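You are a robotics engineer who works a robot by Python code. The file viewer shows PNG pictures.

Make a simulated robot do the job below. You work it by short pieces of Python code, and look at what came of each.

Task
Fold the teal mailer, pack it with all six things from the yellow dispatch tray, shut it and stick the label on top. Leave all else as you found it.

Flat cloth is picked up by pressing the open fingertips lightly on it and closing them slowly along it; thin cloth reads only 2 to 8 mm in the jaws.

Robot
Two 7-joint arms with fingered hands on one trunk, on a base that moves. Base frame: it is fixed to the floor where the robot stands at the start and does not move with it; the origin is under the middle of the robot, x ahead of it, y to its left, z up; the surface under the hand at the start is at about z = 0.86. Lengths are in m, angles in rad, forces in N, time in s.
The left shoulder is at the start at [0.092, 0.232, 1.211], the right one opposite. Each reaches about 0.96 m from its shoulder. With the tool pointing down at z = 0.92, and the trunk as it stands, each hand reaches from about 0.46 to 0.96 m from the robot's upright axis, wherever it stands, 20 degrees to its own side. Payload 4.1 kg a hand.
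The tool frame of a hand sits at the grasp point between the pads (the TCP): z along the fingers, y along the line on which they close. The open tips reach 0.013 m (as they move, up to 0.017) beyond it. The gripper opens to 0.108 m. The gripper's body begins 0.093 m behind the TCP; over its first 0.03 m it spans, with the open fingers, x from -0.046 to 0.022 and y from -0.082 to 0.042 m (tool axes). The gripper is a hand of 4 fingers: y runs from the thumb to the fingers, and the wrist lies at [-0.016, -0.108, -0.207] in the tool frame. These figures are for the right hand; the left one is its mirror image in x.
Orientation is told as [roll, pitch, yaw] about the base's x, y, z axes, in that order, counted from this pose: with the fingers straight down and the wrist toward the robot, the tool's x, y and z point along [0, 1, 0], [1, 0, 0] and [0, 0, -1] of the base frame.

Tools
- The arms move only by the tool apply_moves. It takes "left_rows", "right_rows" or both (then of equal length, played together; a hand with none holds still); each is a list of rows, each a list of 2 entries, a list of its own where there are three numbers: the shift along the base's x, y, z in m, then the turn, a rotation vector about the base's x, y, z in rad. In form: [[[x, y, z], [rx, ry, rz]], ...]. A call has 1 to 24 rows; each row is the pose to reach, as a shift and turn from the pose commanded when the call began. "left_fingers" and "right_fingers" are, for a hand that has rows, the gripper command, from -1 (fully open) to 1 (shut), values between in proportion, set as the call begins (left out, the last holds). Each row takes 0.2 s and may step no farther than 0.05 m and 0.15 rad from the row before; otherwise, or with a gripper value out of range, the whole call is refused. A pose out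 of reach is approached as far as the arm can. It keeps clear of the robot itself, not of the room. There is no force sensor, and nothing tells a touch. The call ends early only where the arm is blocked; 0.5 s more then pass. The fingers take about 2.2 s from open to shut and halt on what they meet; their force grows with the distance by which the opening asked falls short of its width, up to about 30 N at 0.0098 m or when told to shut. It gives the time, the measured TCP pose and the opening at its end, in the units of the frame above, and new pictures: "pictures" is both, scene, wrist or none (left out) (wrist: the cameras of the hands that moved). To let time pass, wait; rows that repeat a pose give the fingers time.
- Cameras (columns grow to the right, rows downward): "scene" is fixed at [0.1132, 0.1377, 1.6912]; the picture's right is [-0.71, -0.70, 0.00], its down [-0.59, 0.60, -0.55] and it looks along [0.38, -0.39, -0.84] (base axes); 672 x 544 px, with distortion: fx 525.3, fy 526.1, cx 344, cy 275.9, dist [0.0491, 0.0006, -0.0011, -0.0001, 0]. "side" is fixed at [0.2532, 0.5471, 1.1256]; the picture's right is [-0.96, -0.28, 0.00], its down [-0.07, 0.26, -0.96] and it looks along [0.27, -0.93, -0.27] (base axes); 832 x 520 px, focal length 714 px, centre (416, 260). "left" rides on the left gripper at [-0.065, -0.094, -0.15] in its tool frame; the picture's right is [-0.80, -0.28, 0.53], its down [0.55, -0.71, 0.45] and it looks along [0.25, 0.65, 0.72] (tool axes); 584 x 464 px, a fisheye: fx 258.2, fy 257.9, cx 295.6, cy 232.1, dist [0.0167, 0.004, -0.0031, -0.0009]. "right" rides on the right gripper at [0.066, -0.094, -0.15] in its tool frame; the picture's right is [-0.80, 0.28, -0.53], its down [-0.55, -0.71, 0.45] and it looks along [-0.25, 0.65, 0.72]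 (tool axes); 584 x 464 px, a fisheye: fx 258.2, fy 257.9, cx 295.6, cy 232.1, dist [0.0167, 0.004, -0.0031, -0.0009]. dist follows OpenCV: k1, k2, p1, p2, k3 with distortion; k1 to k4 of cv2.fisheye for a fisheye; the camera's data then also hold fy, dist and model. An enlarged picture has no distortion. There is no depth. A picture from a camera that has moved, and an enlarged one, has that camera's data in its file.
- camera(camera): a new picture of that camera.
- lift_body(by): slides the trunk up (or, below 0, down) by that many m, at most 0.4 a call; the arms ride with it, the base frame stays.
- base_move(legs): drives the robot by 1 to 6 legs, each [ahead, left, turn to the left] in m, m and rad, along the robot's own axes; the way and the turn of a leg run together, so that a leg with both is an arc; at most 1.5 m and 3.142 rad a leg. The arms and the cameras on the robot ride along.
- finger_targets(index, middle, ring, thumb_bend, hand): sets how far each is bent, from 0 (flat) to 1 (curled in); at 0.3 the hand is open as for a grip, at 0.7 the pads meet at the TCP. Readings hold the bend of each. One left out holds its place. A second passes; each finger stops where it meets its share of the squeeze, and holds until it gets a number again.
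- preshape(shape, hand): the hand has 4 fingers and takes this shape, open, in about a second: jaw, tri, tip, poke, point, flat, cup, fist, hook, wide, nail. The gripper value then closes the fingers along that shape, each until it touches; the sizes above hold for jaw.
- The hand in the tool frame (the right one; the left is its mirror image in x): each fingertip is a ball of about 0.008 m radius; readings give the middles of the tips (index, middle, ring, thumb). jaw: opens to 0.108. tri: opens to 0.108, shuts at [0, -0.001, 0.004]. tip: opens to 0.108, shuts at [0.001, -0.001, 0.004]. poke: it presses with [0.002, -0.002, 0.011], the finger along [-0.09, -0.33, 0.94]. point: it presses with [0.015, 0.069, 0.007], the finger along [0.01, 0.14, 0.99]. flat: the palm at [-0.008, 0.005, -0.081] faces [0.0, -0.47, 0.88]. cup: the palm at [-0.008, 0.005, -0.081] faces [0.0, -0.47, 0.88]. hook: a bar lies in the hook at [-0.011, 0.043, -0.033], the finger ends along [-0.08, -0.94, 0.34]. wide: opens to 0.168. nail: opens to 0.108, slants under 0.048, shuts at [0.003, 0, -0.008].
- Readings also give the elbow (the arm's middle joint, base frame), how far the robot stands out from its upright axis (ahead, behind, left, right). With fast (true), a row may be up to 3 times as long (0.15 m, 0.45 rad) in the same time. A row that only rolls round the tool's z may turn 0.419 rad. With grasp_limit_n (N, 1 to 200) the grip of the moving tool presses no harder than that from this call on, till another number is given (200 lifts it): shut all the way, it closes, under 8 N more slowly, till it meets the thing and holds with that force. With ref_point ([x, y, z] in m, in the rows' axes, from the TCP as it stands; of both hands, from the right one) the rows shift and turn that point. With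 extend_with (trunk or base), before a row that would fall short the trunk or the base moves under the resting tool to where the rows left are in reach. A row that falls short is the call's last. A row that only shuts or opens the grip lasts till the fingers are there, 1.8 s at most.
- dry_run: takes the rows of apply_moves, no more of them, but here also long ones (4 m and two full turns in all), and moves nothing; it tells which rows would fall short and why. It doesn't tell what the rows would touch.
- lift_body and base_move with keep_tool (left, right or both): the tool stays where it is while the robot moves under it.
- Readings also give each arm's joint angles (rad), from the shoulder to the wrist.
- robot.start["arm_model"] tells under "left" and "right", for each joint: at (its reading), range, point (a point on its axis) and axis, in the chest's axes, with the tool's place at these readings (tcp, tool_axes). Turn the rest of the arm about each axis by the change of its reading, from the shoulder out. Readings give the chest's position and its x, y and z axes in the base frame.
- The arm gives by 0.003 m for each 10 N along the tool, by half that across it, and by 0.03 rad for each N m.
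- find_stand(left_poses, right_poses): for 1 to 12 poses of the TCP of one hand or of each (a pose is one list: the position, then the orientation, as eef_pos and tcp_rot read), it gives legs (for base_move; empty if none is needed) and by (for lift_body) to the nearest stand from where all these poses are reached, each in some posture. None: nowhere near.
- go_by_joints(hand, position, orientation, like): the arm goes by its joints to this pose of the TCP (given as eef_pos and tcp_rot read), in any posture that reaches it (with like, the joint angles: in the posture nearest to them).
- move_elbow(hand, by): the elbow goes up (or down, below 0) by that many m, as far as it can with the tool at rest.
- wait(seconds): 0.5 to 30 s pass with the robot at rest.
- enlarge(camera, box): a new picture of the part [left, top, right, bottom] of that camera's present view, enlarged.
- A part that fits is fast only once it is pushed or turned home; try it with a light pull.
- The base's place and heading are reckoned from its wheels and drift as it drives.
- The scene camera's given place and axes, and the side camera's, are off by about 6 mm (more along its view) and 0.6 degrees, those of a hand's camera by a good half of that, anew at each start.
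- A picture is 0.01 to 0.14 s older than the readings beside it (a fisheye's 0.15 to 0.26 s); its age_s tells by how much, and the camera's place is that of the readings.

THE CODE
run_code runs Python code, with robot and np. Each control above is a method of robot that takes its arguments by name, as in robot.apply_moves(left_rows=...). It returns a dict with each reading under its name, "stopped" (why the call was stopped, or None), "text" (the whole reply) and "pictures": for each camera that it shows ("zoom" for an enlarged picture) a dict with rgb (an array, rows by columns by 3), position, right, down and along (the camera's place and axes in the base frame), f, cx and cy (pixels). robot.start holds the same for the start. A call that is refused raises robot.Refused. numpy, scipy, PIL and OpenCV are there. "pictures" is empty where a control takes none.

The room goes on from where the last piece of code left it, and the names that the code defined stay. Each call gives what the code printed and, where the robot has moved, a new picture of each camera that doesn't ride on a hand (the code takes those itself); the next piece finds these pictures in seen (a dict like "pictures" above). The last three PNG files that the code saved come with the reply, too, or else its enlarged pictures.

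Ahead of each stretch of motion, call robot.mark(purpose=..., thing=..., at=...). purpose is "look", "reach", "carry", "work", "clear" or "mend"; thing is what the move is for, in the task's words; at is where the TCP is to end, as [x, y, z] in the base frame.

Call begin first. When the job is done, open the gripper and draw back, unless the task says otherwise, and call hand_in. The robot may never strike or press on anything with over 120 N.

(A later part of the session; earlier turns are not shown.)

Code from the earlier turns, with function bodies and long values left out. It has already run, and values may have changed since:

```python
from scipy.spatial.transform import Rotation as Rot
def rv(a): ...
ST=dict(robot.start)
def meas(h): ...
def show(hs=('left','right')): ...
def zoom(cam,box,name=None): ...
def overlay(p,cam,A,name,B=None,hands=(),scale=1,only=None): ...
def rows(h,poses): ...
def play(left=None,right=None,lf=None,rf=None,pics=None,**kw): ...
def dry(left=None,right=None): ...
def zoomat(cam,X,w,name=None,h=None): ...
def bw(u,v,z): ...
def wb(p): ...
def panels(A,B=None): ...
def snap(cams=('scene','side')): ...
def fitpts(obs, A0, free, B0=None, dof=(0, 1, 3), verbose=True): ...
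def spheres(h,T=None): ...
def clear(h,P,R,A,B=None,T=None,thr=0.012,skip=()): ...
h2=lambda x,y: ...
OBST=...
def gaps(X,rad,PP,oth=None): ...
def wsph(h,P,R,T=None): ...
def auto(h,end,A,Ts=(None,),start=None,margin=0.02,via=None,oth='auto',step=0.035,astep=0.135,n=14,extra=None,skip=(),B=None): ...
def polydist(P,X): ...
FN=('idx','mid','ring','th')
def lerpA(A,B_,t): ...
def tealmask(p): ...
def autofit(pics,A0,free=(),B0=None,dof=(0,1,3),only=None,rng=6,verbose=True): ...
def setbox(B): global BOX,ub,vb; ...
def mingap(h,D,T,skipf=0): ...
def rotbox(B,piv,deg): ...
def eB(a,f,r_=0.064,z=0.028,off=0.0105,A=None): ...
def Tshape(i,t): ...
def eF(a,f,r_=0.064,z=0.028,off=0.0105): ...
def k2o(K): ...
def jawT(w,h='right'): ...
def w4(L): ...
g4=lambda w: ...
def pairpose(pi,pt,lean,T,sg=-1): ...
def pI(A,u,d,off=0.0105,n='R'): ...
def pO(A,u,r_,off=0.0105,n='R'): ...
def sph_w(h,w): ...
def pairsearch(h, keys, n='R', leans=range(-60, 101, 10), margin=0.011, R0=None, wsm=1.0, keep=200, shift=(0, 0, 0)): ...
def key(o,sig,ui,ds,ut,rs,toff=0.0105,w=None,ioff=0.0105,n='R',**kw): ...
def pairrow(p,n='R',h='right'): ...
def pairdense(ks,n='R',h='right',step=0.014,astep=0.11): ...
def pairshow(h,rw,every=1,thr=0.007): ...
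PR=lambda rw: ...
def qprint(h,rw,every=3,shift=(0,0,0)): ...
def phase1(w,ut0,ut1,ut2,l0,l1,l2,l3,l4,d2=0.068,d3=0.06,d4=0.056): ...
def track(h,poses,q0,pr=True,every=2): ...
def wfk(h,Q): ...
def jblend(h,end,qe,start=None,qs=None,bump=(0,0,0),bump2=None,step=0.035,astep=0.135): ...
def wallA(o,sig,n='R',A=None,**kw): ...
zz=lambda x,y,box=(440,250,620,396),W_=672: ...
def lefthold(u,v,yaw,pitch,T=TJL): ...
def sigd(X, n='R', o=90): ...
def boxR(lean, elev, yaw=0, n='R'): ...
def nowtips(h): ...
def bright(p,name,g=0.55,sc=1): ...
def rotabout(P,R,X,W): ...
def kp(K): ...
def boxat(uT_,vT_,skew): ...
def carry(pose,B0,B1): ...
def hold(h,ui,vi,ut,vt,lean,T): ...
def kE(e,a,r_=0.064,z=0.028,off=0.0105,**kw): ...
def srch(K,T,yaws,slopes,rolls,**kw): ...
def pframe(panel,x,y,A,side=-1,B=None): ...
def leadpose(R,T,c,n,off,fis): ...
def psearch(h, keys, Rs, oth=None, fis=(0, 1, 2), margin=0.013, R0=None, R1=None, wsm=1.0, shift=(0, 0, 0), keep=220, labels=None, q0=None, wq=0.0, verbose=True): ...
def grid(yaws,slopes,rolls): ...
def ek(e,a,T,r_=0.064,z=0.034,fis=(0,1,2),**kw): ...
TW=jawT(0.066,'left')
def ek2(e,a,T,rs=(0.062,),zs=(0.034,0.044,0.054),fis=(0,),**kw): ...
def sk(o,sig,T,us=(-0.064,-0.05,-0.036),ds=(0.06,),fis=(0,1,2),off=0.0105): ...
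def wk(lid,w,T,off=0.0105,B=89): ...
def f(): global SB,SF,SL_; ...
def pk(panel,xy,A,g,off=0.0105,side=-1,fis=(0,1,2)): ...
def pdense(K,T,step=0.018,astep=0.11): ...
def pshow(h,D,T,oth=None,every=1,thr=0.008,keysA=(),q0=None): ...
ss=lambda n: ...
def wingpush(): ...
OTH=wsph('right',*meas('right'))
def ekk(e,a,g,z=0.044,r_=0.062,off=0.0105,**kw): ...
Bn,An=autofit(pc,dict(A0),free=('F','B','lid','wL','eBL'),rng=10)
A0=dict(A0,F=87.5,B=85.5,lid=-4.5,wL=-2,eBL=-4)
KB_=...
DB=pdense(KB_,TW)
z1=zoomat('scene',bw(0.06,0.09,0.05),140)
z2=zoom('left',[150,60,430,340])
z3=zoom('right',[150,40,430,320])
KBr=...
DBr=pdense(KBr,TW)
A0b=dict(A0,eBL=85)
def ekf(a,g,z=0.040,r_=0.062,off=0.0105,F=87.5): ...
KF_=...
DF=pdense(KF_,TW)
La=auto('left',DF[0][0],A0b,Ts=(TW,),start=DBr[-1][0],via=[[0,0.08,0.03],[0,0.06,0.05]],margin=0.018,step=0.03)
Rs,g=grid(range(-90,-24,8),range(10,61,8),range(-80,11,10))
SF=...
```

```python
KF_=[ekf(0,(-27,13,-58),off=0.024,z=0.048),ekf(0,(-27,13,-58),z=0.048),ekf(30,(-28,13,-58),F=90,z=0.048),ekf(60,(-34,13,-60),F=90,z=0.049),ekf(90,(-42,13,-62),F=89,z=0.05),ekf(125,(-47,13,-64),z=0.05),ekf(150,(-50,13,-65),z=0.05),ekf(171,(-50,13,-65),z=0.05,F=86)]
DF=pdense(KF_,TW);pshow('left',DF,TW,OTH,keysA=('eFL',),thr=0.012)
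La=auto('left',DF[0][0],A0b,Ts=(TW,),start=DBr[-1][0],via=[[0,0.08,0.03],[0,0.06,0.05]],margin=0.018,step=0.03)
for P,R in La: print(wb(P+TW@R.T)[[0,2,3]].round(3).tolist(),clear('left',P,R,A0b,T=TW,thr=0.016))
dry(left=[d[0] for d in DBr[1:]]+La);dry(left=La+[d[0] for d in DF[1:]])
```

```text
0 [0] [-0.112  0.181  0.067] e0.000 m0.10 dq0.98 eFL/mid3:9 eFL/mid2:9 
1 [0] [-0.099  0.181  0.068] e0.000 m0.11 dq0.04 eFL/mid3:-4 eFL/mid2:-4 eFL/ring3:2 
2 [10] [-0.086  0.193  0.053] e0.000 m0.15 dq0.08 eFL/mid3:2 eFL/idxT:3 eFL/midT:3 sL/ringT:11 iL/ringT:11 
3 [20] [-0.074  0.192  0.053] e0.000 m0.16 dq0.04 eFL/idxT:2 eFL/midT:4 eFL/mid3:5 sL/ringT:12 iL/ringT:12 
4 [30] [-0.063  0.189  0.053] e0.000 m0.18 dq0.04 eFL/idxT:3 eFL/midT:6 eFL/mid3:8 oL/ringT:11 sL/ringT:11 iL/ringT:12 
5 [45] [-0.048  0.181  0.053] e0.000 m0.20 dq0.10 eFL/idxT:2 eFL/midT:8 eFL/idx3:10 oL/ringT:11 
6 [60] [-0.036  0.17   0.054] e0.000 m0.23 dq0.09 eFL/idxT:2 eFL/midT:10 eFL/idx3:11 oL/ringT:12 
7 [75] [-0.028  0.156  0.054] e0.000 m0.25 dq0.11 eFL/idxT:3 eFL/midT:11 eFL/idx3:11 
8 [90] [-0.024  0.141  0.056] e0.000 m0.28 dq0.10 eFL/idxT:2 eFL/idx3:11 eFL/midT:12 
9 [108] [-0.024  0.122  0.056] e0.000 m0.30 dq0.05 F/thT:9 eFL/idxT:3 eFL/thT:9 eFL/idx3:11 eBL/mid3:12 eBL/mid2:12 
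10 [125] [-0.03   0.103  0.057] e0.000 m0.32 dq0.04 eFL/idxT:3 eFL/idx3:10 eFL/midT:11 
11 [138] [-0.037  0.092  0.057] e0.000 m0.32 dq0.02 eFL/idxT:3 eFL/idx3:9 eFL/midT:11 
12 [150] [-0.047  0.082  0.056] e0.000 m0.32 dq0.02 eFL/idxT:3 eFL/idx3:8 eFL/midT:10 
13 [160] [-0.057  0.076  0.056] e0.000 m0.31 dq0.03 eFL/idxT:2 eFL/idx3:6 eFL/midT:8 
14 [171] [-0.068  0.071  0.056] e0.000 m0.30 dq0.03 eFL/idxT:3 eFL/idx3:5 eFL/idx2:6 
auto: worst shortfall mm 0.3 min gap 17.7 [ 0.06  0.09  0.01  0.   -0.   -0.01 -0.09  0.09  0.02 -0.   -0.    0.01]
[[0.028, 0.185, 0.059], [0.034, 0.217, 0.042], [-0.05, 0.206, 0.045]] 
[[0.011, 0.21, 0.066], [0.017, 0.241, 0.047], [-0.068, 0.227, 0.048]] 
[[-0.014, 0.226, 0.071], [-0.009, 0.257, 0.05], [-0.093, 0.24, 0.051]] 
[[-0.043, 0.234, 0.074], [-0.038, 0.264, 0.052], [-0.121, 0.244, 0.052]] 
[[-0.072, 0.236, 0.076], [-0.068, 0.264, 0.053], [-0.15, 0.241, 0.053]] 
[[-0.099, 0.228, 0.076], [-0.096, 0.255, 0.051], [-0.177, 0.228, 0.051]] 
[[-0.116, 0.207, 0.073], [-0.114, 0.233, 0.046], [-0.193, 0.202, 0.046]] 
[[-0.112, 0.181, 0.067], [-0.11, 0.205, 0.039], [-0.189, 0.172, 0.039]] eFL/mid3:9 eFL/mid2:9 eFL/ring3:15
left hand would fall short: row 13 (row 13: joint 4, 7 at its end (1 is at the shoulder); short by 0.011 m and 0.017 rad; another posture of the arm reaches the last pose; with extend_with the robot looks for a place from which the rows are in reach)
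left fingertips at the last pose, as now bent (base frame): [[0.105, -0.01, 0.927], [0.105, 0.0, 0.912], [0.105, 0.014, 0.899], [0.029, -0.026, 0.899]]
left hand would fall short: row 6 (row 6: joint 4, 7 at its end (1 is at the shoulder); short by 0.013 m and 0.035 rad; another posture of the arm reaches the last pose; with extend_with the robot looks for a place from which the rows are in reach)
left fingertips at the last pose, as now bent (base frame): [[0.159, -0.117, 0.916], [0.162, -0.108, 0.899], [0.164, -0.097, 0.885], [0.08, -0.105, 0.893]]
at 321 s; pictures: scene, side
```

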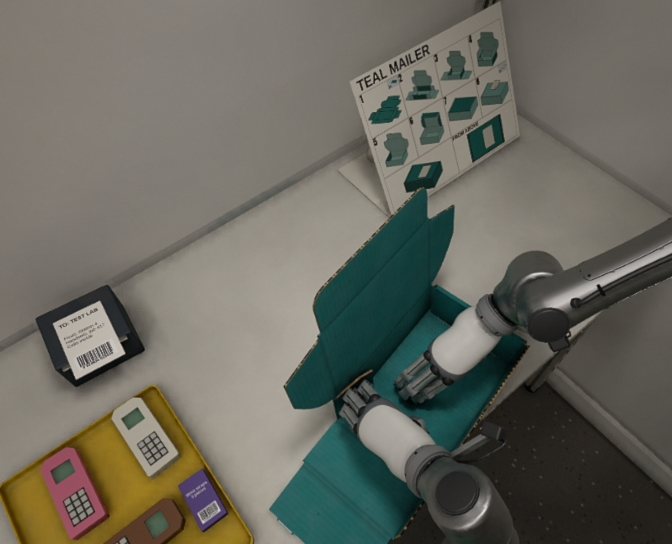

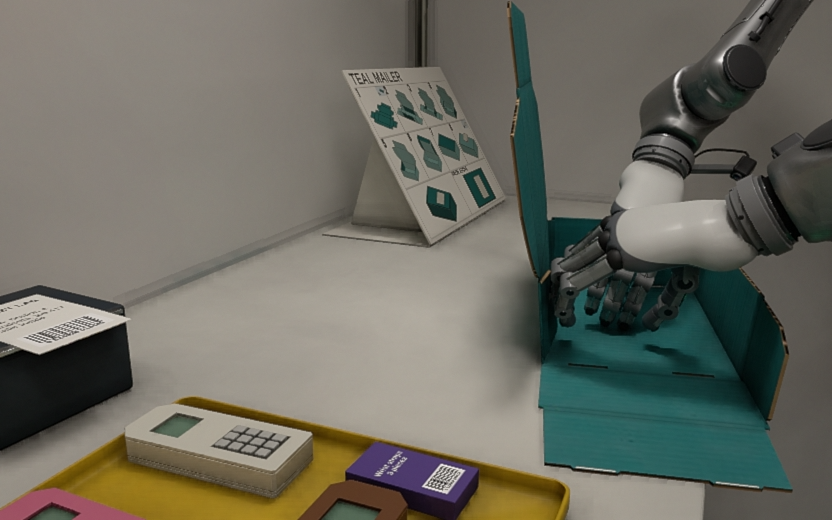

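```python
def leadpose(R,T,c,n,off,fis,poly=None,h='left'):
    X=T[list(fis)]@R.T;j=(X@n).argmin();P=c+n*off-X[j]
    if poly is not None:
        S,N=spheres(h,T);sel=np.array([any(x.startswith(FN[f_]) for f_ in fis) for x in N]);S=S[sel];W=S[:,:3]@R.T
        for s_ in np.arange(0,0.03,0.0005):
            if (polydist(poly,W+P+n*s_)-S[:,3]).min()>=min(off,0.02)-0.0085-0.0005: break
        P=P+n*s_
    return P,R
def pdense(K,T,step=0.018,astep=0.11,h='left'):
    def at(a,b,t,full=True):
        A=lerpA(a['A'],b['A'],t);R=rv(Rot.from_matrix(b['R']@a['R'].T).as_rotvec()*t)@a['R'];xy=a['xy']*(1-t)+b['xy']*t
        c,n=pframe(a['panel'],xy[0],xy[1],A,a['side']);off=a['off']*(1-t)+b['off']*t;fi=a['fis']
        P,R=leadpose(R,T,c,n,off,(fi[0],))          # the first finger fixes the place in the plane
        X=P+T[list(fi)]@R.T;P=P+n*(off-((X-c)@n).min())
        if full:
            S,N=spheres(h,T);S=S[[any(x.startswith(FN[f_]) for f_ in fi) for x in N]];W=S[:,:3]@R.T;poly=panels(A)[a['panel']]
            P=P+n*(0.0105-off)
            for s_ in np.arange(0.03,-0.012,-0.0005):
                if (polydist(poly,W+P+n*s_)-S[:,3]).min()<=0.0025: break
            P=P+n*(s_+off-0.0105)
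        return (P,R),A
    out=[at(K[0],K[0],0)]
    for a,b in zip(K,K[1:]):
        ps=[at(a,b,t,False)[0] for t in np.linspace(0,1,5)];L=sum(np.linalg.norm(x[0]+x[1]@T[0]-y[0]-y[1]@T[0]) for x,y in zip(ps,ps[1:]))
        n=max(1,int(np.ceil(max(L/step,Rot.from_matrix(b['R']@a['R'].T).magnitude()/astep)-0.15)));out+=[at(a,b,j/n) for j in range(1,n+1)]
    return out
def dryq(**k):
    a={}
    P={h:list(p) for h,p in k.items() if p};n=max(len(p) for p in P.values());idx=np.unique(np.linspace(0,n-1,min(n,24)).round().astype(int))
    for h in P: P[h]+=[P[h][-1]]*(n-len(P[h])); a[h+'_rows']=rows(h,[P[h][i] for i in idx])
    return '\n'.join(l for l in robot.dry_run(**a)['text'].split('\n') if 'fingertips' not in l)[:260]
for g0 in((-40,2,-50),(-50,2,-55),(-55,5,-60),(-40,-5,-55)):
    KF_=[ekf(0,g0,off=0.024,z=0.05,r_=0.058),ekf(0,g0,z=0.05,r_=0.058),ekf(30,g0,F=90,z=0.05,r_=0.06),ekf(60,(g0[0]*.5-22,8,-58),F=90,z=0.05),ekf(90,(-48,12,-60),F=89,z=0.05),ekf(125,(-50,13,-64),z=0.05),ekf(150,(-50,13,-65),z=0.05),ekf(171,(-50,13,-65),z=0.05,F=86)]
    DF=pdense(KF_,TW);print(g0);pshow('left',DF[:8],TW,OTH,keysA=('eFL',),thr=0.01,every=1)
    La=auto('left',DF[0][0],A0b,Ts=(TW,),start=DBr[-1][0],via=[[0,0.08,0.03],[0,0.06,0.05]],margin=0.016,step=0.03)
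    print(dryq(left=[d[0] for d in DBr[1::2]]+La+[d[0] for d in DF[1:]]))
```

```text
(-40, 2, -50)
0 [0] [-0.125  0.188  0.053] e0.000 m0.23 dq1.16  
1 [0] [-0.111  0.188  0.053] e0.000 m0.24 dq0.05 eFL/mid3:2 eFL/mid2:2 eFL/ringT:4 
2 [10] [-0.094  0.191  0.054] e0.000 m0.26 dq0.06 eFL/ringT:2 eFL/mid3:2 eFL/mid2:2 
3 [20] [-0.079  0.191  0.055] e0.000 m0.27 dq0.05 eFL/mid3:2 eFL/midT:3 eFL/ringT:3 
4 [30] [-0.065  0.188  0.054] e0.000 m0.30 dq0.04 eFL/midT:2 eFL/mid3:3 eFL/idxT:4 
5 [45] [-0.049  0.181  0.054] e0.000 m0.29 dq0.13 eFL/idxT:2 eFL/midT:4 eFL/mid3:7 
6 [60] [-0.036  0.17   0.054] e0.000 m0.29 dq0.12 eFL/idxT:2 eFL/midT:7 
7 [75] [-0.028  0.156  0.055] e0.000 m0.29 dq0.12 eFL/idxT:2 eFL/midT:9 
auto: worst shortfall mm 0.1 min gap 15.9 [ 0.05  0.07  0.02 -0.   -0.   -0.01 -0.05  0.08  0.05 -0.   -0.    0.  ]
every row is in reach
(-50, 2, -55)
0 [0] [-0.129  0.188  0.053] e0.000 m0.24 dq1.31  
1 [0] [-0.116  0.188  0.053] e0.000 m0.25 dq0.05 eFL/mid3:2 eFL/mid2:2 eFL/ring3:3 
2 [10] [-0.1    0.192  0.054] e0.000 m0.27 dq0.06 eFL/mid3:2 eFL/mid2:2 eFL/ringT:4 
3 [20] [-0.082  0.192  0.055] e0.000 m0.29 dq0.06 eFL/ringT:2 eFL/mid3:2 eFL/mid2:2 
4 [30] [-0.067  0.189  0.054] e0.000 m0.32 dq0.05 eFL/mid3:2 eFL/ringT:2 eFL/midT:3 
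5 [45] [-0.049  0.181  0.055] e0.000 m0.31 dq0.11 eFL/idxT:2 eFL/midT:3 eFL/mid3:5 
6 [60] [-0.036  0.17   0.054] e0.000 m0.30 dq0.12 eFL/idxT:2 eFL/midT:7 
7 [75] [-0.028  0.156  0.055] e0.000 m0.30 dq0.07 eFL/idxT:2 eFL/midT:9 
auto: worst shortfall mm 0.1 min gap 15.9 [ 0.04  0.07  0.   -0.    0.   -0.   -0.04  0.1   0.   -0.   -0.    0.  ]
every row is in reach
(-55, 5, -60)
0 [0] [-0.131  0.188  0.053] e0.000 m0.21 dq1.31  
1 [0] [-0.117  0.188  0.053] e0.000 m0.23 dq0.05 eFL/mid2:2 eFL/mid3:3 eFL/ring2:4 
2 [10] [-0.101  0.192  0.054] e0.000 m0.25 dq0.06 eFL/mid3:2 eFL/mid2:2 eFL/ring3:5 
3 [20] [-0.084  0.193  0.055] e0.000 m0.27 dq0.06 eFL/mid3:2 eFL/mid2:2 eFL/ringT:5 
4 [30] [-0.068  0.19   0.054] e0.000 m0.30 dq0.06 eFL/mid3:2 eFL/mid2:3 eFL/ringT:3 
5 [45] [-0.049  0.181  0.054] e0.000 m0.31 dq0.10 eFL/idxT:2 eFL/midT:3 eFL/mid3:4 
6 [60] [-0.036  0.17   0.054] e0.000 m0.30 dq0.10 eFL/idxT:2 eFL/midT:6 eFL/mid3:10 
7 [75] [-0.028  0.156  0.055] e0.000 m0.30 dq0.09 eFL/idxT:2 eFL/midT:9 
auto: worst shortfall mm 0.1 min gap 15.9 [ 0.05  0.05  0.01 -0.    0.   -0.   -0.03  0.11  0.01 -0.   -0.    0.01]
every row is in reach
(-40, -5, -55)
0 [0] [-0.125  0.188  0.053] e0.000 m0.33 dq1.45  
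1 [0] [-0.112  0.188  0.053] e0.000 m0.34 dq0.07 eFL/mid3:2 eFL/mid2:2 eFL/ring3:3 
2 [10] [-0.097  0.191  0.054] e0.000 m0.35 dq0.06 eFL/ringT:2 eFL/mid3:4 eFL/mid2:4 
3 [20] [-0.082  0.192  0.055] e0.000 m0.36 dq0.05 eFL/ringT:2 eFL/midT:4 eFL/mid3:5 
4 [30] [-0.067  0.189  0.054] e0.000 m0.38 dq0.05 eFL/midT:2 eFL/ringT:3 eFL/mid3:4 
5 [45] [-0.049  0.181  0.054] e0.000 m0.33 dq0.20 eFL/idxT:2 eFL/midT:3 eFL/mid3:6 
6 [60] [-0.036  0.17   0.054] e0.000 m0.29 dq0.19 eFL/idxT:2 eFL/midT:7 
7 [75] [-0.028  0.156  0.055] e0.000 m0.29 dq0.12 eFL/idxT:2 eFL/midT:9 
auto: worst shortfall mm 0.1 min gap 15.9 [ 0.04  0.08  0.   -0.    0.   -0.01 -0.05  0.1   0.   -0.   -0.    0.  ]
every row is in reach
at 323 s; pictures: scene, side
```

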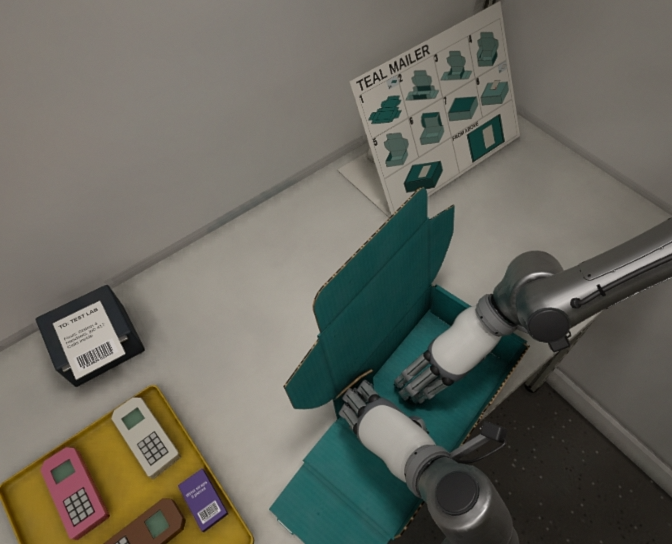

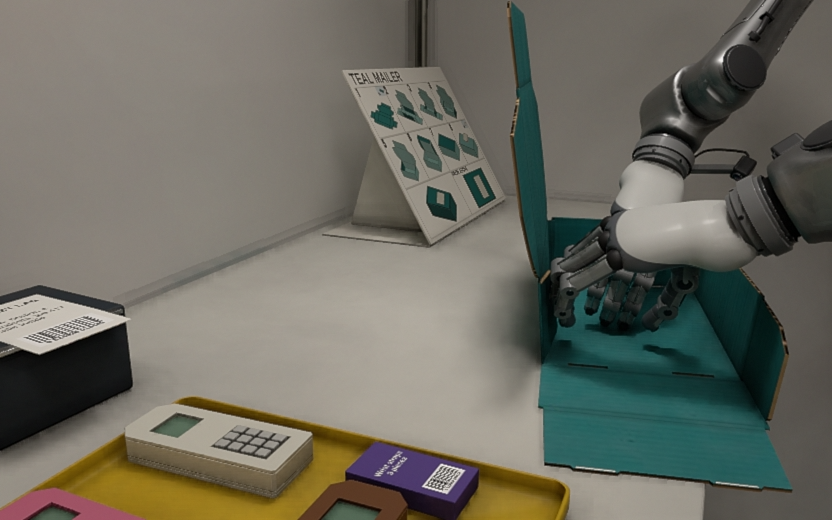

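```python
g0=(-42,0,-52)
KF_=[ekf(0,g0,off=0.024,z=0.05,r_=0.058),ekf(0,g0,z=0.05,r_=0.058),ekf(30,g0,F=90,z=0.05,r_=0.06),ekf(60,(-43,7,-57),F=90,z=0.05),ekf(90,(-46,11,-60),F=89,z=0.05),ekf(125,(-48,13,-63),z=0.05),ekf(150,(-50,13,-65),z=0.05),ekf(170,(-50,13,-65),z=0.05,F=86)]
DF=pdense(KF_,TW)
La=auto('left',DF[0][0],A0b,Ts=(TW,),start=DBr[-1][0],via=[[0,0.08,0.03],[0,0.06,0.05]],margin=0.017,step=0.03)
for P,R in La: print(wb(P+TW@R.T)[[0,2,3]].round(3).tolist(),clear('left',P,R,A0b,T=TW,thr=0.016))
robot.mark(purpose='reach',thing='front left ear of the teal mailer',at=[float(a) for a in DF[0][0][0]])
r=play(left=[d[0] for d in DBr[1:]]+La)
show()
pc=snap()
Bn,An=autofit(pc,dict(A0b),free=('F','B','lid','wL'),rng=8)
overlay(pc['scene'],'scene',An,'o1.png',B=Bn,scale=2,hands=('left',))
pshow('left',DF,TW,OTH,keysA=('eFL',),thr=0.012)
```

```text
auto: worst shortfall mm 0.1 min gap 16.9 [ 0.05  0.07  0.02 -0.   -0.   -0.01 -0.05  0.09  0.05 -0.   -0.    0.  ]
[[0.025, 0.182, 0.061], [0.033, 0.214, 0.044], [-0.052, 0.206, 0.045]] 
[[0.008, 0.205, 0.07], [0.017, 0.235, 0.051], [-0.068, 0.228, 0.048]] 
[[-0.016, 0.221, 0.077], [-0.006, 0.25, 0.056], [-0.091, 0.242, 0.05]] 
[[-0.043, 0.23, 0.081], [-0.032, 0.257, 0.058], [-0.117, 0.249, 0.05]] 
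[[-0.072, 0.232, 0.082], [-0.06, 0.258, 0.057], [-0.144, 0.249, 0.046]] 
[[-0.099, 0.225, 0.077], [-0.086, 0.249, 0.052], [-0.17, 0.24, 0.037]] 
[[-0.118, 0.209, 0.067], [-0.104, 0.231, 0.04], [-0.187, 0.221, 0.024]] 
[[-0.126, 0.188, 0.053], [-0.111, 0.208, 0.026], [-0.193, 0.197, 0.007]] eFL/mid3:16 eFL/mid2:16
left pos [0.0576, 0.0019, 0.8883] rot [-61.8 -27.    3.2] open 0.0653 jaw [0.46, 0.45, 0.46, 0.46] q [-0.232, 0.532, -0.773, 2.255, -0.646, -0.3, 1.751] elbow [-0.3206, 0.4185, 0.8505]
   err mm [ 1.2  0.3 -1.1] deg [ 0.2 -0.3  0.4]
right pos [0.2372, -0.2131, 0.8733] rot [-15.1  -3.2  85.3] open 0.1011 jaw [0.34, 0.3, 0.3, 0.34] q [1.684, 1.045, -2.023, 1.913, 2.29, -0.227, -1.143] elbow [-0.0143, -0.4812, 1.3005]
   err mm [0.7 1.1 7.4] deg [ 0.3 -0.3 -0. ]
[ 0.231  -0.1825  0.8648  4.4981] T [-0.1239  0.0007] 12.2 {'F': 88.0, 'B': 83.5, 'lid': -2.2, 'wL': -0.6, 'eBL': 85.0, 'eBR': 90.0, 'eFR': 90.0, 'oR': 90.0, 'sR': 90.0, 'iR': 90.0} n [289, 281] med 0.74
0 [0] [-0.126  0.188  0.053] e0.000 m0.25 dq0.07  
1 [0] [-0.112  0.188  0.053] e0.000 m0.26 dq0.04 eFL/mid3:2 eFL/mid2:2 eFL/ring3:4 
2 [10] [-0.096  0.191  0.054] e0.000 m0.28 dq0.05 eFL/ringT:2 eFL/mid3:3 eFL/mid2:3 
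3 [20] [-0.08   0.191  0.055] e0.000 m0.30 dq0.05 eFL/ringT:2 eFL/mid3:3 eFL/midT:4 
4 [30] [-0.066  0.188  0.054] e0.000 m0.32 dq0.04 eFL/midT:2 eFL/mid3:3 eFL/ringT:4 
5 [45] [-0.049  0.181  0.054] e0.000 m0.31 dq0.11 eFL/idxT:2 eFL/midT:4 eFL/mid3:6 
6 [60] [-0.036  0.17   0.054] e0.000 m0.30 dq0.11 eFL/idxT:2 eFL/midT:7 eFL/idx3:11 
7 [75] [-0.028  0.156  0.055] e0.000 m0.30 dq0.09 eFL/idxT:2 eFL/midT:9 eFL/idx3:11 
8 [90] [-0.024  0.141  0.056] e0.000 m0.31 dq0.08 eFL/idxT:2 eFL/midT:11 eFL/idx3:12 
9 [108] [-0.024  0.122  0.056] e0.000 m0.32 dq0.05 F/thT:9 eFL/idxT:2 eFL/thT:9 eFL/idx3:11 eBL/mid3:10 eBL/mid2:10 
10 [125] [-0.03   0.103  0.057] e0.000 m0.32 dq0.05 eFL/idxT:2 eFL/idx3:10 eFL/midT:12 eBL/mid2:12 
11 [138] [-0.037  0.092  0.057] e0.000 m0.32 dq0.03 eFL/idxT:2 eFL/idx3:9 eFL/midT:11 
12 [150] [-0.047  0.082  0.056] e0.000 m0.32 dq0.02 eFL/idxT:2 eFL/idx3:8 eFL/midT:10 
13 [160] [-0.057  0.076  0.056] e0.000 m0.31 dq0.03 eFL/idxT:2 eFL/idx3:6 eFL/midT:8 
14 [170] [-0.067  0.071  0.056] e0.000 m0.30 dq0.03 eFL/idxT:2 eFL/idx3:4 eFL/idx2:6
at 327 s; pictures: scene, side, o1.png
```

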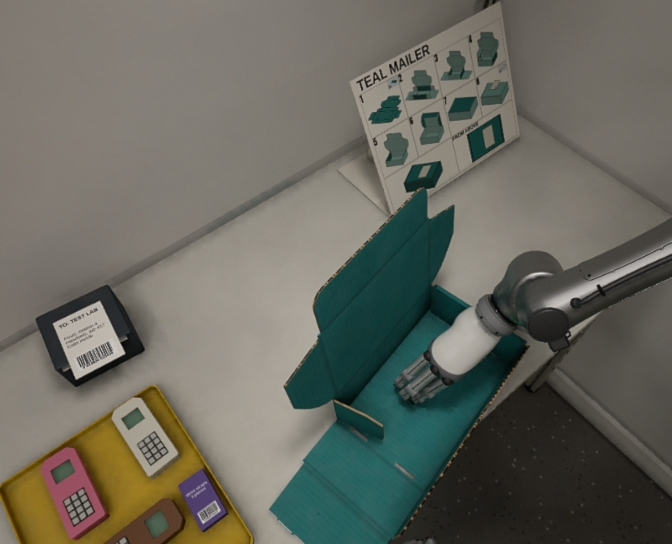

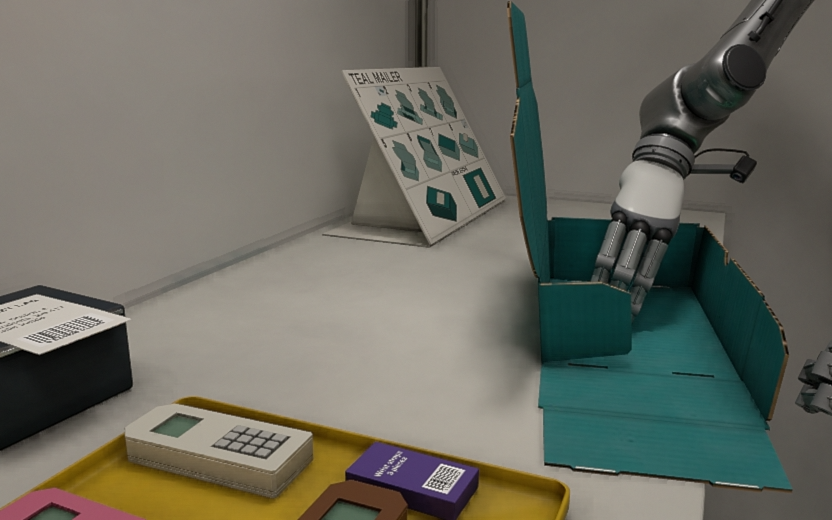

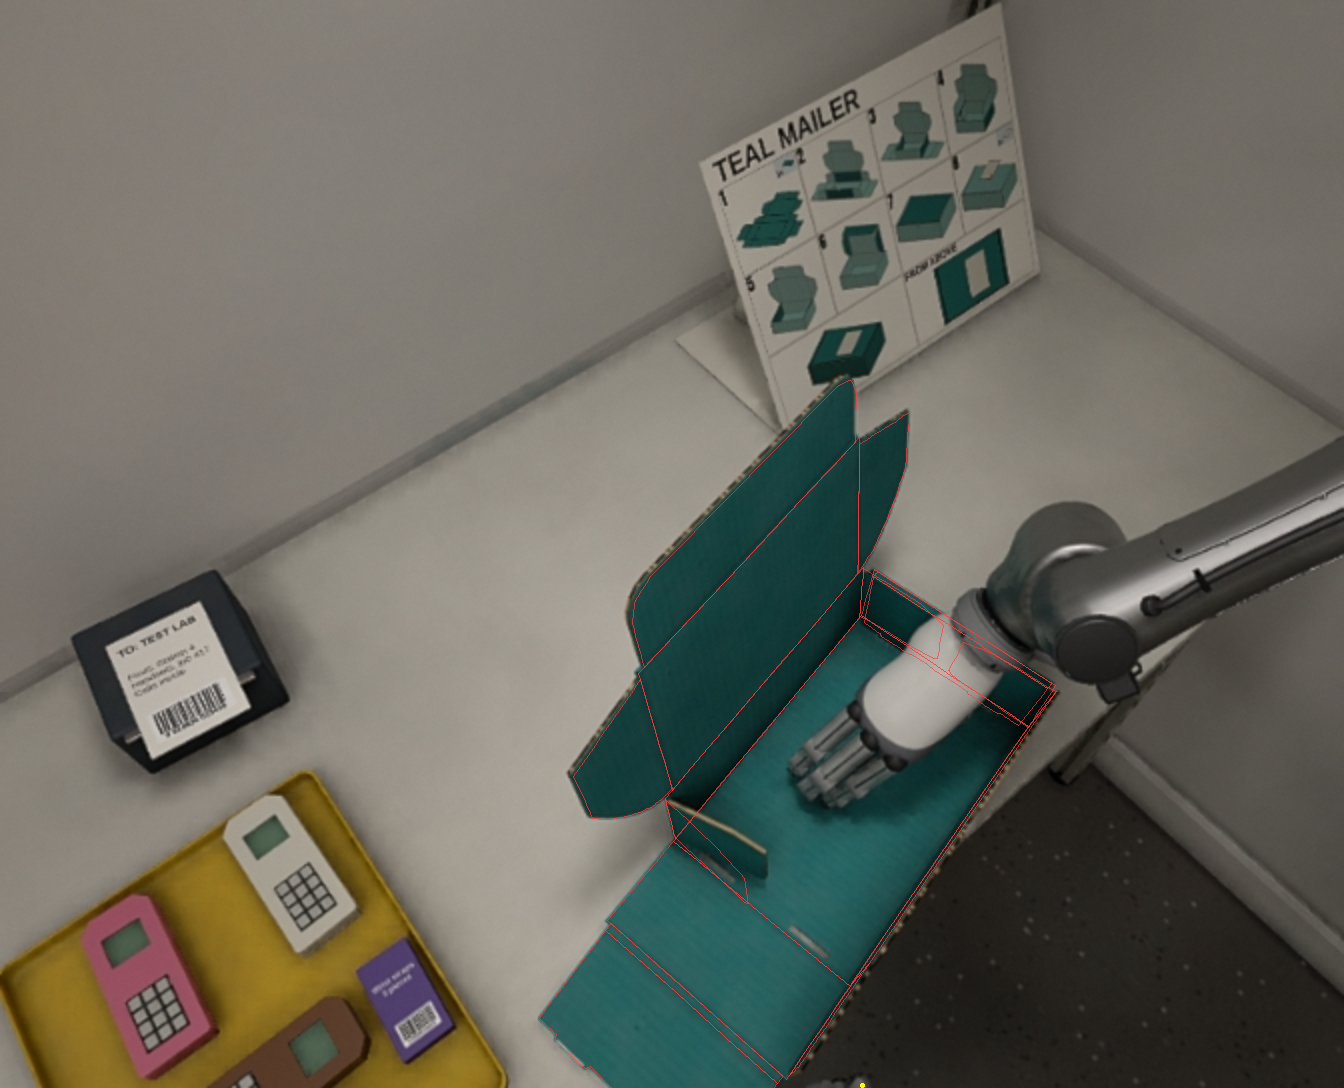

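```python
Bx,Ax=fitpts([(pc['scene'],'scene','eBL',3,h2(767,853)),(pc['scene'],'scene','eBL',4,h2(738,831)),(pc['side'],'side','eBL',3,(631,293))],dict(A0b,B=85,eBL=105),['eBL'],dof=())
A0b['eBL']=Ax['eBL']
KFr=[ekf(170,(-50,13,-65),z=0.05,F=86),ekf(148,(-50,13,-65),z=0.05),ekf(118,(-50,12,-62),z=0.05),ekf(80,(-52,8,-56),z=0.05,off=0.014)]
DFr=pdense(KFr,TW)
for d in DFr+DF: d[1]['eBL']=A0b['eBL']
pshow('left',DF[7:]+DFr,TW,OTH,keysA=('eFL',),thr=0.012)
robot.mark(purpose='work',thing='front left ear of the teal mailer',at=[float(a) for a in DF[-1][0][0]])
r=play(left=[d[0] for d in DF[1:]]+[DF[-1][0]]+[d[0] for d in DFr[1:]])
show()
z1=zoomat('scene',bw(0.0,0.12,0.05),200);bright(z1,'z1.png')
z2=zoom('left',[120,60,460,380]);bright(z2,'z2.png')
```

```text
[ 0.2308 -0.1822  0.8648  4.6062  0.      0.    ] {'F': 87.5, 'B': 85.0, 'lid': -4.5, 'wL': -2.0, 'eBL': 104.2, 'eBR': 90.0, 'eFR': 90.0, 'oR': 90.0, 'sR': 90.0, 'iR': 90.0} [-0.3 -0.6 -1.4  0.7 -1.3  0.2]
0 [75] [-0.028  0.156  0.055] e0.000 m0.30 dq0.56 eFL/idxT:2 eFL/midT:9 eFL/idx3:11 
1 [90] [-0.024  0.141  0.056] e0.000 m0.31 dq0.08 eFL/idxT:2 eFL/midT:11 eFL/idx3:12 
2 [108] [-0.024  0.122  0.056] e0.000 m0.32 dq0.05 F/thT:9 eFL/idxT:2 eFL/thT:9 eFL/idx3:11 
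3 [125] [-0.03   0.103  0.057] e0.000 m0.32 dq0.05 eFL/idxT:2 eFL/idx3:10 eFL/midT:12 
4 [138] [-0.037  0.092  0.057] e0.000 m0.32 dq0.03 eFL/idxT:2 eFL/idx3:9 eFL/midT:11 
5 [150] [-0.047  0.082  0.056] e0.000 m0.32 dq0.02 eFL/idxT:2 eFL/idx3:8 eFL/midT:10 
6 [160] [-0.057  0.076  0.056] e0.000 m0.31 dq0.03 eFL/idxT:2 eFL/idx3:6 eFL/midT:8 
7 [170] [-0.067  0.071  0.056] e0.000 m0.30 dq0.03 eFL/idxT:2 eFL/idx3:4 eFL/idx2:6 
8 [170] [-0.067  0.071  0.056] e0.000 m0.30 dq0.00 eFL/idxT:2 eFL/idx3:4 eFL/idx2:6 
9 [159] [-0.056  0.076  0.056] e0.000 m0.31 dq0.03 eFL/idxT:2 eFL/idx3:6 eFL/midT:8 
10 [148] [-0.045  0.084  0.056] e0.000 m0.32 dq0.04 eFL/idxT:2 eFL/idx3:8 eFL/midT:10 
11 [133] [-0.034  0.096  0.057] e0.000 m0.33 dq0.04 eFL/idxT:2 eFL/idx3:10 eFL/midT:11 
12 [118] [-0.027  0.111  0.057] e0.000 m0.32 dq0.04 F/thT:9 eFL/idxT:2 eFL/thT:9 eFL/idx3:11 
13 [105] [-0.024  0.125  0.057] e0.000 m0.32 dq0.07 eFL/idxT:4 
14 [93] [-0.025  0.14   0.057] e0.000 m0.32 dq0.07 eFL/idxT:5 
15 [80] [-0.028  0.155  0.057] e0.000 m0.32 dq0.07 eFL/idxT:6 
left pos [0.1553, -0.0179, 0.8994] rot [-60.  -18.2  -7.7] open 0.0651 jaw [0.46, 0.46, 0.46, 0.46] q [0.257, 0.764, -0.904, 2.145, -0.195, -0.379, 1.866] elbow [-0.1275, 0.4711, 0.9093]
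   err mm [ 0.5 -1.   0.1] deg [-0.3 -0.1  0. ]
right pos [0.2389, -0.2133, 0.8732] rot [-15.1  -2.9  85.3] open 0.1011 jaw [0.33, 0.3, 0.3, 0.34] q [1.695, 1.045, -2.033, 1.916, 2.288, -0.223, -1.138] elbow [-0.0184, -0.482, 1.3013]
   err mm [2.4 0.9 7.3] deg [ 0.  -0.4 -0. ]
at 333 s; pictures: scene, side, z1.png, z2.png
```

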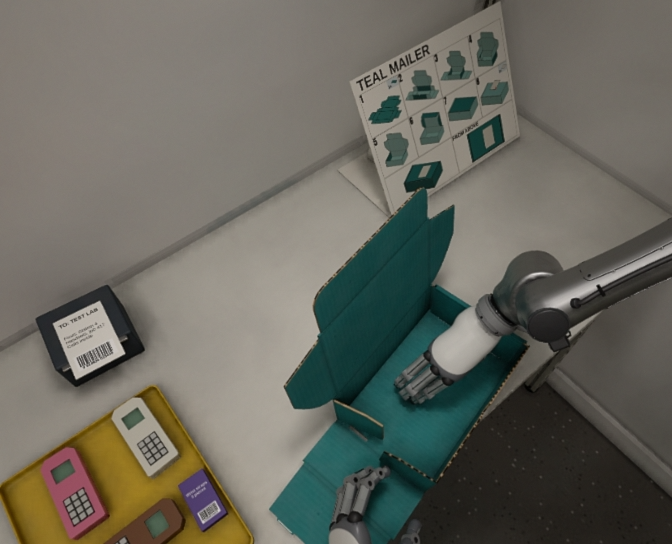

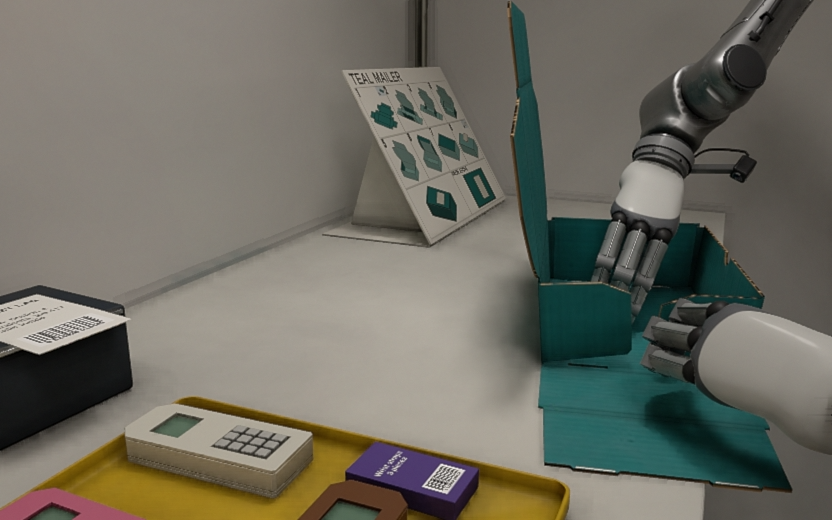

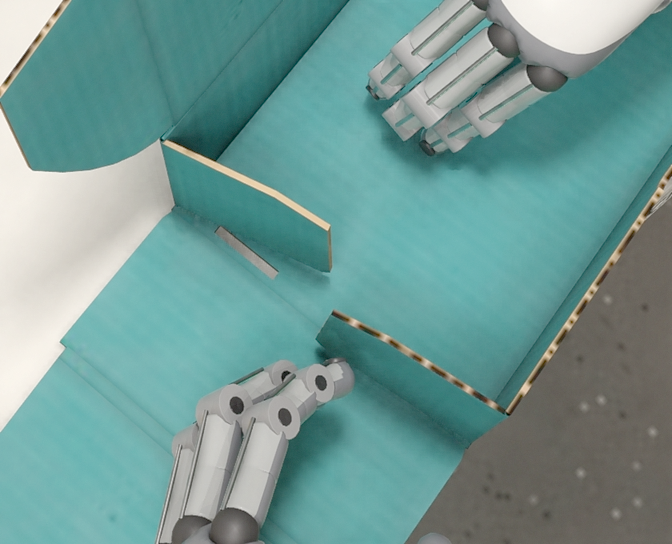

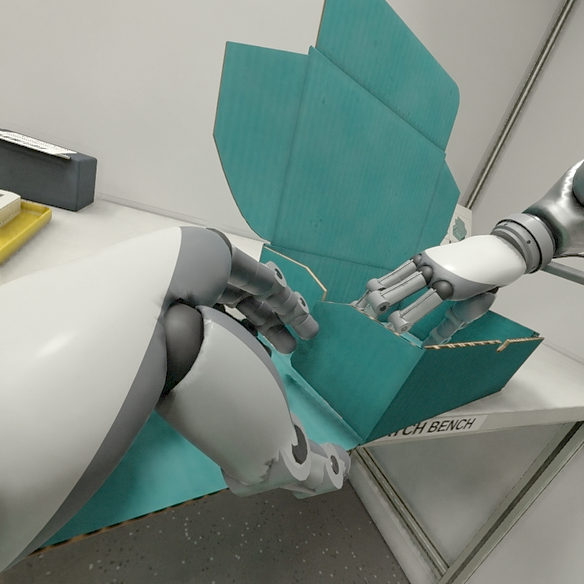

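```python
Bx,Ax=fitpts([(z1,'scene','eFL',3,(333,314)),(z1,'scene','eFL',5,(509,413)),(z1,'scene','eBL',3,(330,227))],dict(A0b,eFL=88),['eFL','F','eBL'],dof=())
pc=snap();Bn,An=autofit(pc,dict(A0b,eFL=88),free=('F','B','lid','wL'),rng=6);setbox(Bn)
A0=dict(A0b,eFL=88,B=85,F=87,lid=-4,wL=-1);OTH=wsph('right',*meas('right'))
def skk(o,sig,g,u=-0.06,d=0.06,off=0.0105): return pk('iL',(u,0.2123+d),wallA(o,sig,'L',A0),g,off)
RW62=pairrow(dict(o=90,ioff=0.0105,toff=0.012,sig=62,ui=-0.032,d=0.059,ut=-0.045,r=0.059,lean=59.3,w=0.066),'L','left')
KS=[skk(0,0,(-60,-30,-40),u=-0.062,off=0.022),skk(0,0,(-60,-30,-40),u=-0.062),skk(14,0,(-62,-28,-38),u=-0.062),skk(32,0,(-66,-22,-32),u=-0.061),skk(58,0,(-70,-13,-24),u=-0.058),skk(90,0,(-72,-5,-14),u=-0.052),skk(91,30,(-72,-2,-7),u=-0.042),skk(90,62,RW62['R'],u=-0.032,d=0.059)]
DS=pdense(KS,TW,step=0.02);pshow('left',DS,TW,OTH,keysA=('oL','sL'),thr=0.012)
La=auto('left',DS[0][0],A0,Ts=(TW,),via=[[-0.1,0.05,0.02],[-0.12,0.0,-0.03]],margin=0.018,step=0.03)
for P,R in La: print(wb(P+TW@R.T)[[0,2,3]].round(3).tolist(),clear('left',P,R,A0,T=TW,thr=0.016))
print(dryq(left=La+[d[0] for d in DS[1:]]))
```

```text
[ 0.2308 -0.1822  0.8648  4.6062  0.      0.    ] {'F': 85.9, 'B': 85.5, 'lid': -4.5, 'wL': -2.0, 'eBL': 104.1, 'eBR': 90.0, 'eFR': 90.0, 'oR': 90.0, 'sR': 90.0, 'iR': 90.0, 'eFL': 83.2} [ 0.2  0.1 -0.8  0.7 -0.2 -0.1]
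[ 0.2309 -0.1823  0.8648  4.45  ] T [-0.1239  0.0009] 12.1 {'F': 88.3, 'B': 83.7, 'lid': -2.5, 'wL': -0.5, 'eBL': 104.2, 'eBR': 90.0, 'eFR': 90.0, 'oR': 90.0, 'sR': 90.0, 'iR': 90.0, 'eFL': 88.0} n [278, 266] med 0.67
0 [0, 0] [-0.062  0.271 -0.021] e0.000 m0.90 dq1.31 table/ringT:-48 
1 [0, 0] [-0.062  0.271 -0.009] e0.000 m0.93 dq0.05 iL/mid2:2 iL/idx3:3 iL/idx2:3 table/ringT:-37 
2 [7, 0] [-0.062  0.271  0.011] e0.000 m0.90 dq0.08 iL/idx3:2 iL/idx2:2 iL/mid2:2 table/ringT:-17 
3 [14, 0] [-0.062  0.269  0.028] e0.000 m0.83 dq0.07 iL/idxT:2 iL/idx3:4 iL/idx2:4 table/ringT:1 
4 [20, 0] [-0.061  0.266  0.043] e0.000 m0.76 dq0.07 iL/idxT:2 iL/idx3:4 iL/idx2:4 
5 [26, 0] [-0.061  0.261  0.056] e0.000 m0.71 dq0.06 iL/idxT:2 iL/idx3:5 iL/mid3:6 
6 [32, 0] [-0.061  0.255  0.07 ] e0.000 m0.65 dq0.07 iL/idxT:2 iL/idx3:5 iL/mid3:6 
7 [41, 0] [-0.06   0.244  0.087] e0.000 m0.58 dq0.09 iL/idxT:2 iL/idx3:6 iL/mid3:8 
8 [49, 0] [-0.059  0.23   0.103] e0.000 m0.53 dq0.10 iL/idxT:2 iL/idx3:7 iL/mid3:8 
9 [58, 0] [-0.058  0.215  0.116] e0.000 m0.48 dq0.09 iL/idxT:2 iL/idx3:8 iL/midT:10 
10 [66, 0] [-0.056  0.198  0.127] e0.000 m0.45 dq0.07 iL/idxT:2 iL/idx3:9 iL/midT:9 
11 [74, 0] [-0.055  0.181  0.135] e0.000 m0.44 dq0.07 iL/idxT:2 iL/midT:8 iL/idx3:9 
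12 [82, 0] [-0.053  0.162  0.14 ] e0.000 m0.42 dq0.08 iL/idxT:2 iL/midT:8 iL/idx3:10 
13 [90, 0] [-0.052  0.143  0.143] e0.000 m0.42 dq0.08 iL/idxT:2 iL/midT:7 iL/idx3:11 
14 [90, 15] [-0.047  0.126  0.144] e0.000 m0.43 dq0.07 iL/idxT:2 iL/midT:7 iL/idx3:12 
15 [91, 30] [-0.042  0.109  0.14 ] e0.000 m0.44 dq0.07 iL/idxT:3 iL/midT:6 
16 [91, 38] [-0.039  0.102  0.136] e0.000 m0.41 dq0.13 iL/idxT:3 iL/midT:7 
17 [90, 46] [-0.037  0.096  0.132] e0.000 m0.38 dq0.13 iL/idxT:2 iL/midT:9 
18 [90, 54] [-0.034  0.09   0.126] e0.000 m0.37 dq0.13 eFL/thT:8 oL/thT:8 iL/idxT:2 iL/midT:10 iL/idx3:12 
19 [90, 62] [-0.032  0.085  0.12 ] e0.000 m0.36 dq0.12 eFL/thT:4 oL/thT:4 iL/idxT:2 iL/midT:10 iL/idx3:11 
auto: worst shortfall mm 0.2 min gap 15.9 [-0.12  0.01  0.07 -0.   -0.01  0.   -0.12  0.04 -0.06 -0.01 -0.    0.01]
[[-0.054, 0.167, 0.063], [-0.038, 0.185, 0.035], [-0.123, 0.189, 0.024]] 
[[-0.079, 0.181, 0.065], [-0.062, 0.198, 0.037], [-0.145, 0.202, 0.022]] 
[[-0.102, 0.196, 0.06], [-0.083, 0.213, 0.033], [-0.166, 0.216, 0.013]] 
[[-0.12, 0.213, 0.049], [-0.1, 0.228, 0.022], [-0.181, 0.231, -0.003]] 
[[-0.133, 0.23, 0.032], [-0.11, 0.244, 0.006], [-0.19, 0.246, -0.025]] 
[[-0.136, 0.246, 0.012], [-0.112, 0.258, -0.013], [-0.189, 0.26, -0.05]] 
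[[-0.129, 0.259, -0.008], [-0.102, 0.27, -0.032], [-0.177, 0.27, -0.074]] 
[[-0.111, 0.268, -0.021], [-0.083, 0.278, -0.044], [-0.154, 0.277, -0.091]] 
[[-0.087, 0.271, -0.025], [-0.057, 0.28, -0.046], [-0.125, 0.278, -0.097]] 
[[-0.062, 0.271, -0.021], [-0.031, 0.278, -0.04], [-0.097, 0.276, -0.095]] iL/mid2:14 iL/idx3:15 iL/idx2:15 table/ringT:-48
every row is in reach
at 334 s; pictures: scene, side
```

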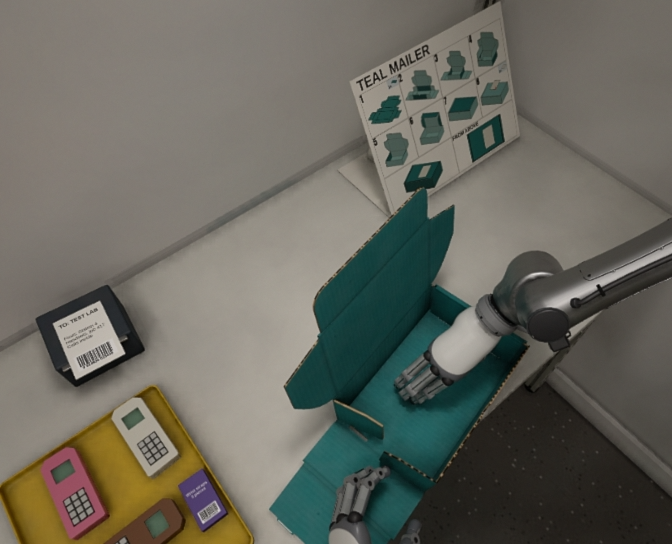

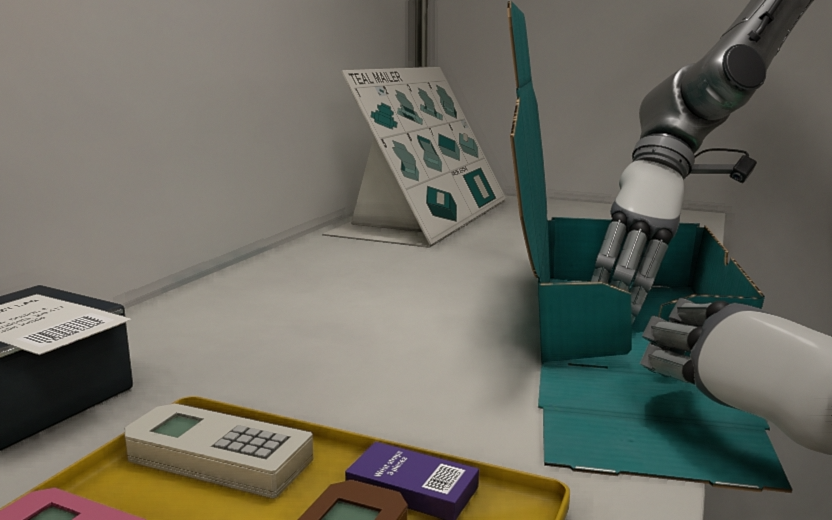

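```python
gA=(-55,-28,-57)
KS=[skk(0,0,gA,u=-0.067,d=0.065,off=0.02),skk(0,0,gA,u=-0.067,d=0.065),skk(14,0,(-57,-26,-52),u=-0.066,d=0.064),skk(32,0,(-62,-21,-42),u=-0.064,d=0.063),skk(58,0,(-68,-13,-28),u=-0.059,d=0.062),skk(90,0,(-72,-5,-15),u=-0.052,d=0.061),skk(91,30,(-72,-2,-7),u=-0.042),skk(90,62,RW62['R'],u=-0.032,d=0.059)]
DS=pdense(KS,TW,step=0.02)
def obsgap(h,P,R,T):
    S=wsph(h,P,R,T);N=spheres(h,T)[1];g=gaps(S[:,:3],S[:,3],[]);i,j=np.unravel_index(g.argmin(),g.shape);return OBST[i][3],N[j],round(g[i,j]*1000)
La=auto('left',DS[0][0],A0,Ts=(TW,),via=[[-0.1,0.05,0.02],[-0.12,0.0,-0.03]],margin=0.018,step=0.03)
for P,R in La: print(wb(P+TW@R.T)[[0,2,3]].round(3).tolist(),clear('left',P,R,A0,T=TW,thr=0.016),obsgap('left',P,R,TW))
for (P,R),A in DS[:7]: print(round(A['oL']),wb(P+TW@R.T)[[0,2]].round(3).tolist(),clear('left',P,R,A,T=TW,thr=0.006),obsgap('left',P,R,TW))
print(dryq(left=La+[d[0] for d in DS[1:]]))
o_=track('left',La+[d[0] for d in DS[1:]],ST['left_joint angles'],every=3)
```

```text
auto: worst shortfall mm 0.2 min gap 17.3 [-0.12  0.01  0.07  0.   -0.01  0.01 -0.12  0.01 -0.06 -0.   -0.    0.01]
[[-0.055, 0.168, 0.065], [-0.04, 0.186, 0.036], [-0.124, 0.19, 0.026]]  ('table', 'ringT', 28)
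[[-0.081, 0.182, 0.066], [-0.065, 0.199, 0.037], [-0.149, 0.202, 0.024]]  ('table', 'ringT', 35)
[[-0.106, 0.197, 0.06], [-0.088, 0.213, 0.031], [-0.172, 0.215, 0.014]]  ('table', 'ringT', 48)
[[-0.125, 0.213, 0.045], [-0.106, 0.227, 0.016], [-0.189, 0.229, -0.004]]  ('table', 'ring2', 59)
[[-0.135, 0.229, 0.024], [-0.115, 0.241, -0.005], [-0.197, 0.241, -0.029]]  ('table', 'ring2', 67)
[[-0.134, 0.244, 0.001], [-0.112, 0.253, -0.028], [-0.193, 0.253, -0.056]]  ('table', 'ring2', 67)
[[-0.118, 0.258, -0.017], [-0.095, 0.265, -0.045], [-0.174, 0.263, -0.077]]  ('table', 'ring2', 52)
[[-0.093, 0.268, -0.021], [-0.069, 0.273, -0.049], [-0.147, 0.271, -0.084]]  ('table', 'ring2', 29)
[[-0.067, 0.276, -0.015], [-0.041, 0.279, -0.042], [-0.118, 0.276, -0.079]] iL/idx3:12 iL/idx2:12 iL/idxT:12 ('table', 'ring2', 3)
0 [[-0.067, 0.276, -0.015], [-0.041, 0.279, -0.042]]  ('table', 'ring2', 3)
0 [[-0.067, 0.276, -0.006], [-0.041, 0.279, -0.033]] iL/idx3:2 iL/idx2:2 iL/idxT:2 ('table', 'ring2', 3)
7 [[-0.066, 0.275, 0.012], [-0.04, 0.28, -0.015]] iL/idxT:2 iL/idx3:3 iL/idx2:4 ('table', 'ring2', 2)
14 [[-0.066, 0.273, 0.029], [-0.039, 0.279, 0.003]] iL/idxT:2 iL/idx3:4 iL/idx2:5 ('table', 'ring2', 5)
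20 [[-0.065, 0.269, 0.044], [-0.038, 0.276, 0.02]] iL/idxT:2 iL/idx3:4 iL/idx2:6 ('table', 'ringT', 14)
26 [[-0.064, 0.264, 0.057], [-0.036, 0.272, 0.034]] iL/idxT:2 iL/idx3:5 ('table', 'ringT', 27)
32 [[-0.064, 0.258, 0.071], [-0.035, 0.267, 0.049]] iL/idxT:2 iL/idx3:6 ('table', 'ringT', 41)
every row is in reach
0 [ 0.12  0.71 -0.81  2.22 -0.08 -0.37  1.64] m0.29 e0.000 dq0.23 wrist [-0.18  0.4   0.09] elb [-0.61  0.59  0.02]
3 [-0.22  0.63 -0.68  2.16 -0.27  0.05  1.56] m0.35 e0.000 dq0.19 wrist [-0.25  0.44  0.02] elb [-0.74  0.56  0.  ]
6 [-0.22  0.56 -0.65  1.79 -0.04  0.64  1.31] m0.72 e0.000 dq0.18 wrist [-0.22  0.48 -0.11] elb [-0.74  0.54 -0.01]
9 [-0.05  0.61 -0.72  1.63  0.16  0.82  1.25] m0.88 e0.000 dq0.04 wrist [-0.16  0.49 -0.13] elb [-0.68  0.56 -0.01]
12 [-0.03  0.73 -0.7   1.84  0.18  0.63  1.18] m0.67 e0.000 dq0.06 wrist [-0.15  0.49 -0.06] elb [-0.67  0.59  0.02]
15 [ 0.03  0.81 -0.69  1.98  0.11  0.44  1.18] m0.53 e0.000 dq0.06 wrist [-0.13  0.49  0.01] elb [-0.65  0.62  0.04]
18 [ 0.15  0.88 -0.73  2.07 -0.04  0.25  1.26] m0.44 e0.000 dq0.06 wrist [-0.12  0.47  0.08] elb [-0.61  0.64  0.07]
21 [ 0.38  0.91 -0.86  2.1  -0.2   0.06  1.37] m0.41 e0.000 dq0.08 wrist [-0.1   0.42  0.14] elb [-0.54  0.64  0.1 ]
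24 [ 0.6   0.89 -1.04  2.07 -0.29 -0.1   1.37] m0.44 e0.000 dq0.06 wrist [-0.09  0.36  0.16] elb [-0.47  0.62  0.13]
27 [ 0.62  0.81 -1.13  2.15 -0.46 -0.49  1.28] m0.37 e0.000 dq0.13 wrist [-0.14  0.32  0.16] elb [-0.46  0.6   0.11]
28 [ 0.62  0.76 -1.15  2.15 -0.51 -0.62  1.22] m0.36 e0.000 dq0.12 wrist [-0.16  0.31  0.16] elb [-0.45  0.58  0.1 ]
at 334 s; pictures: scene, side
```

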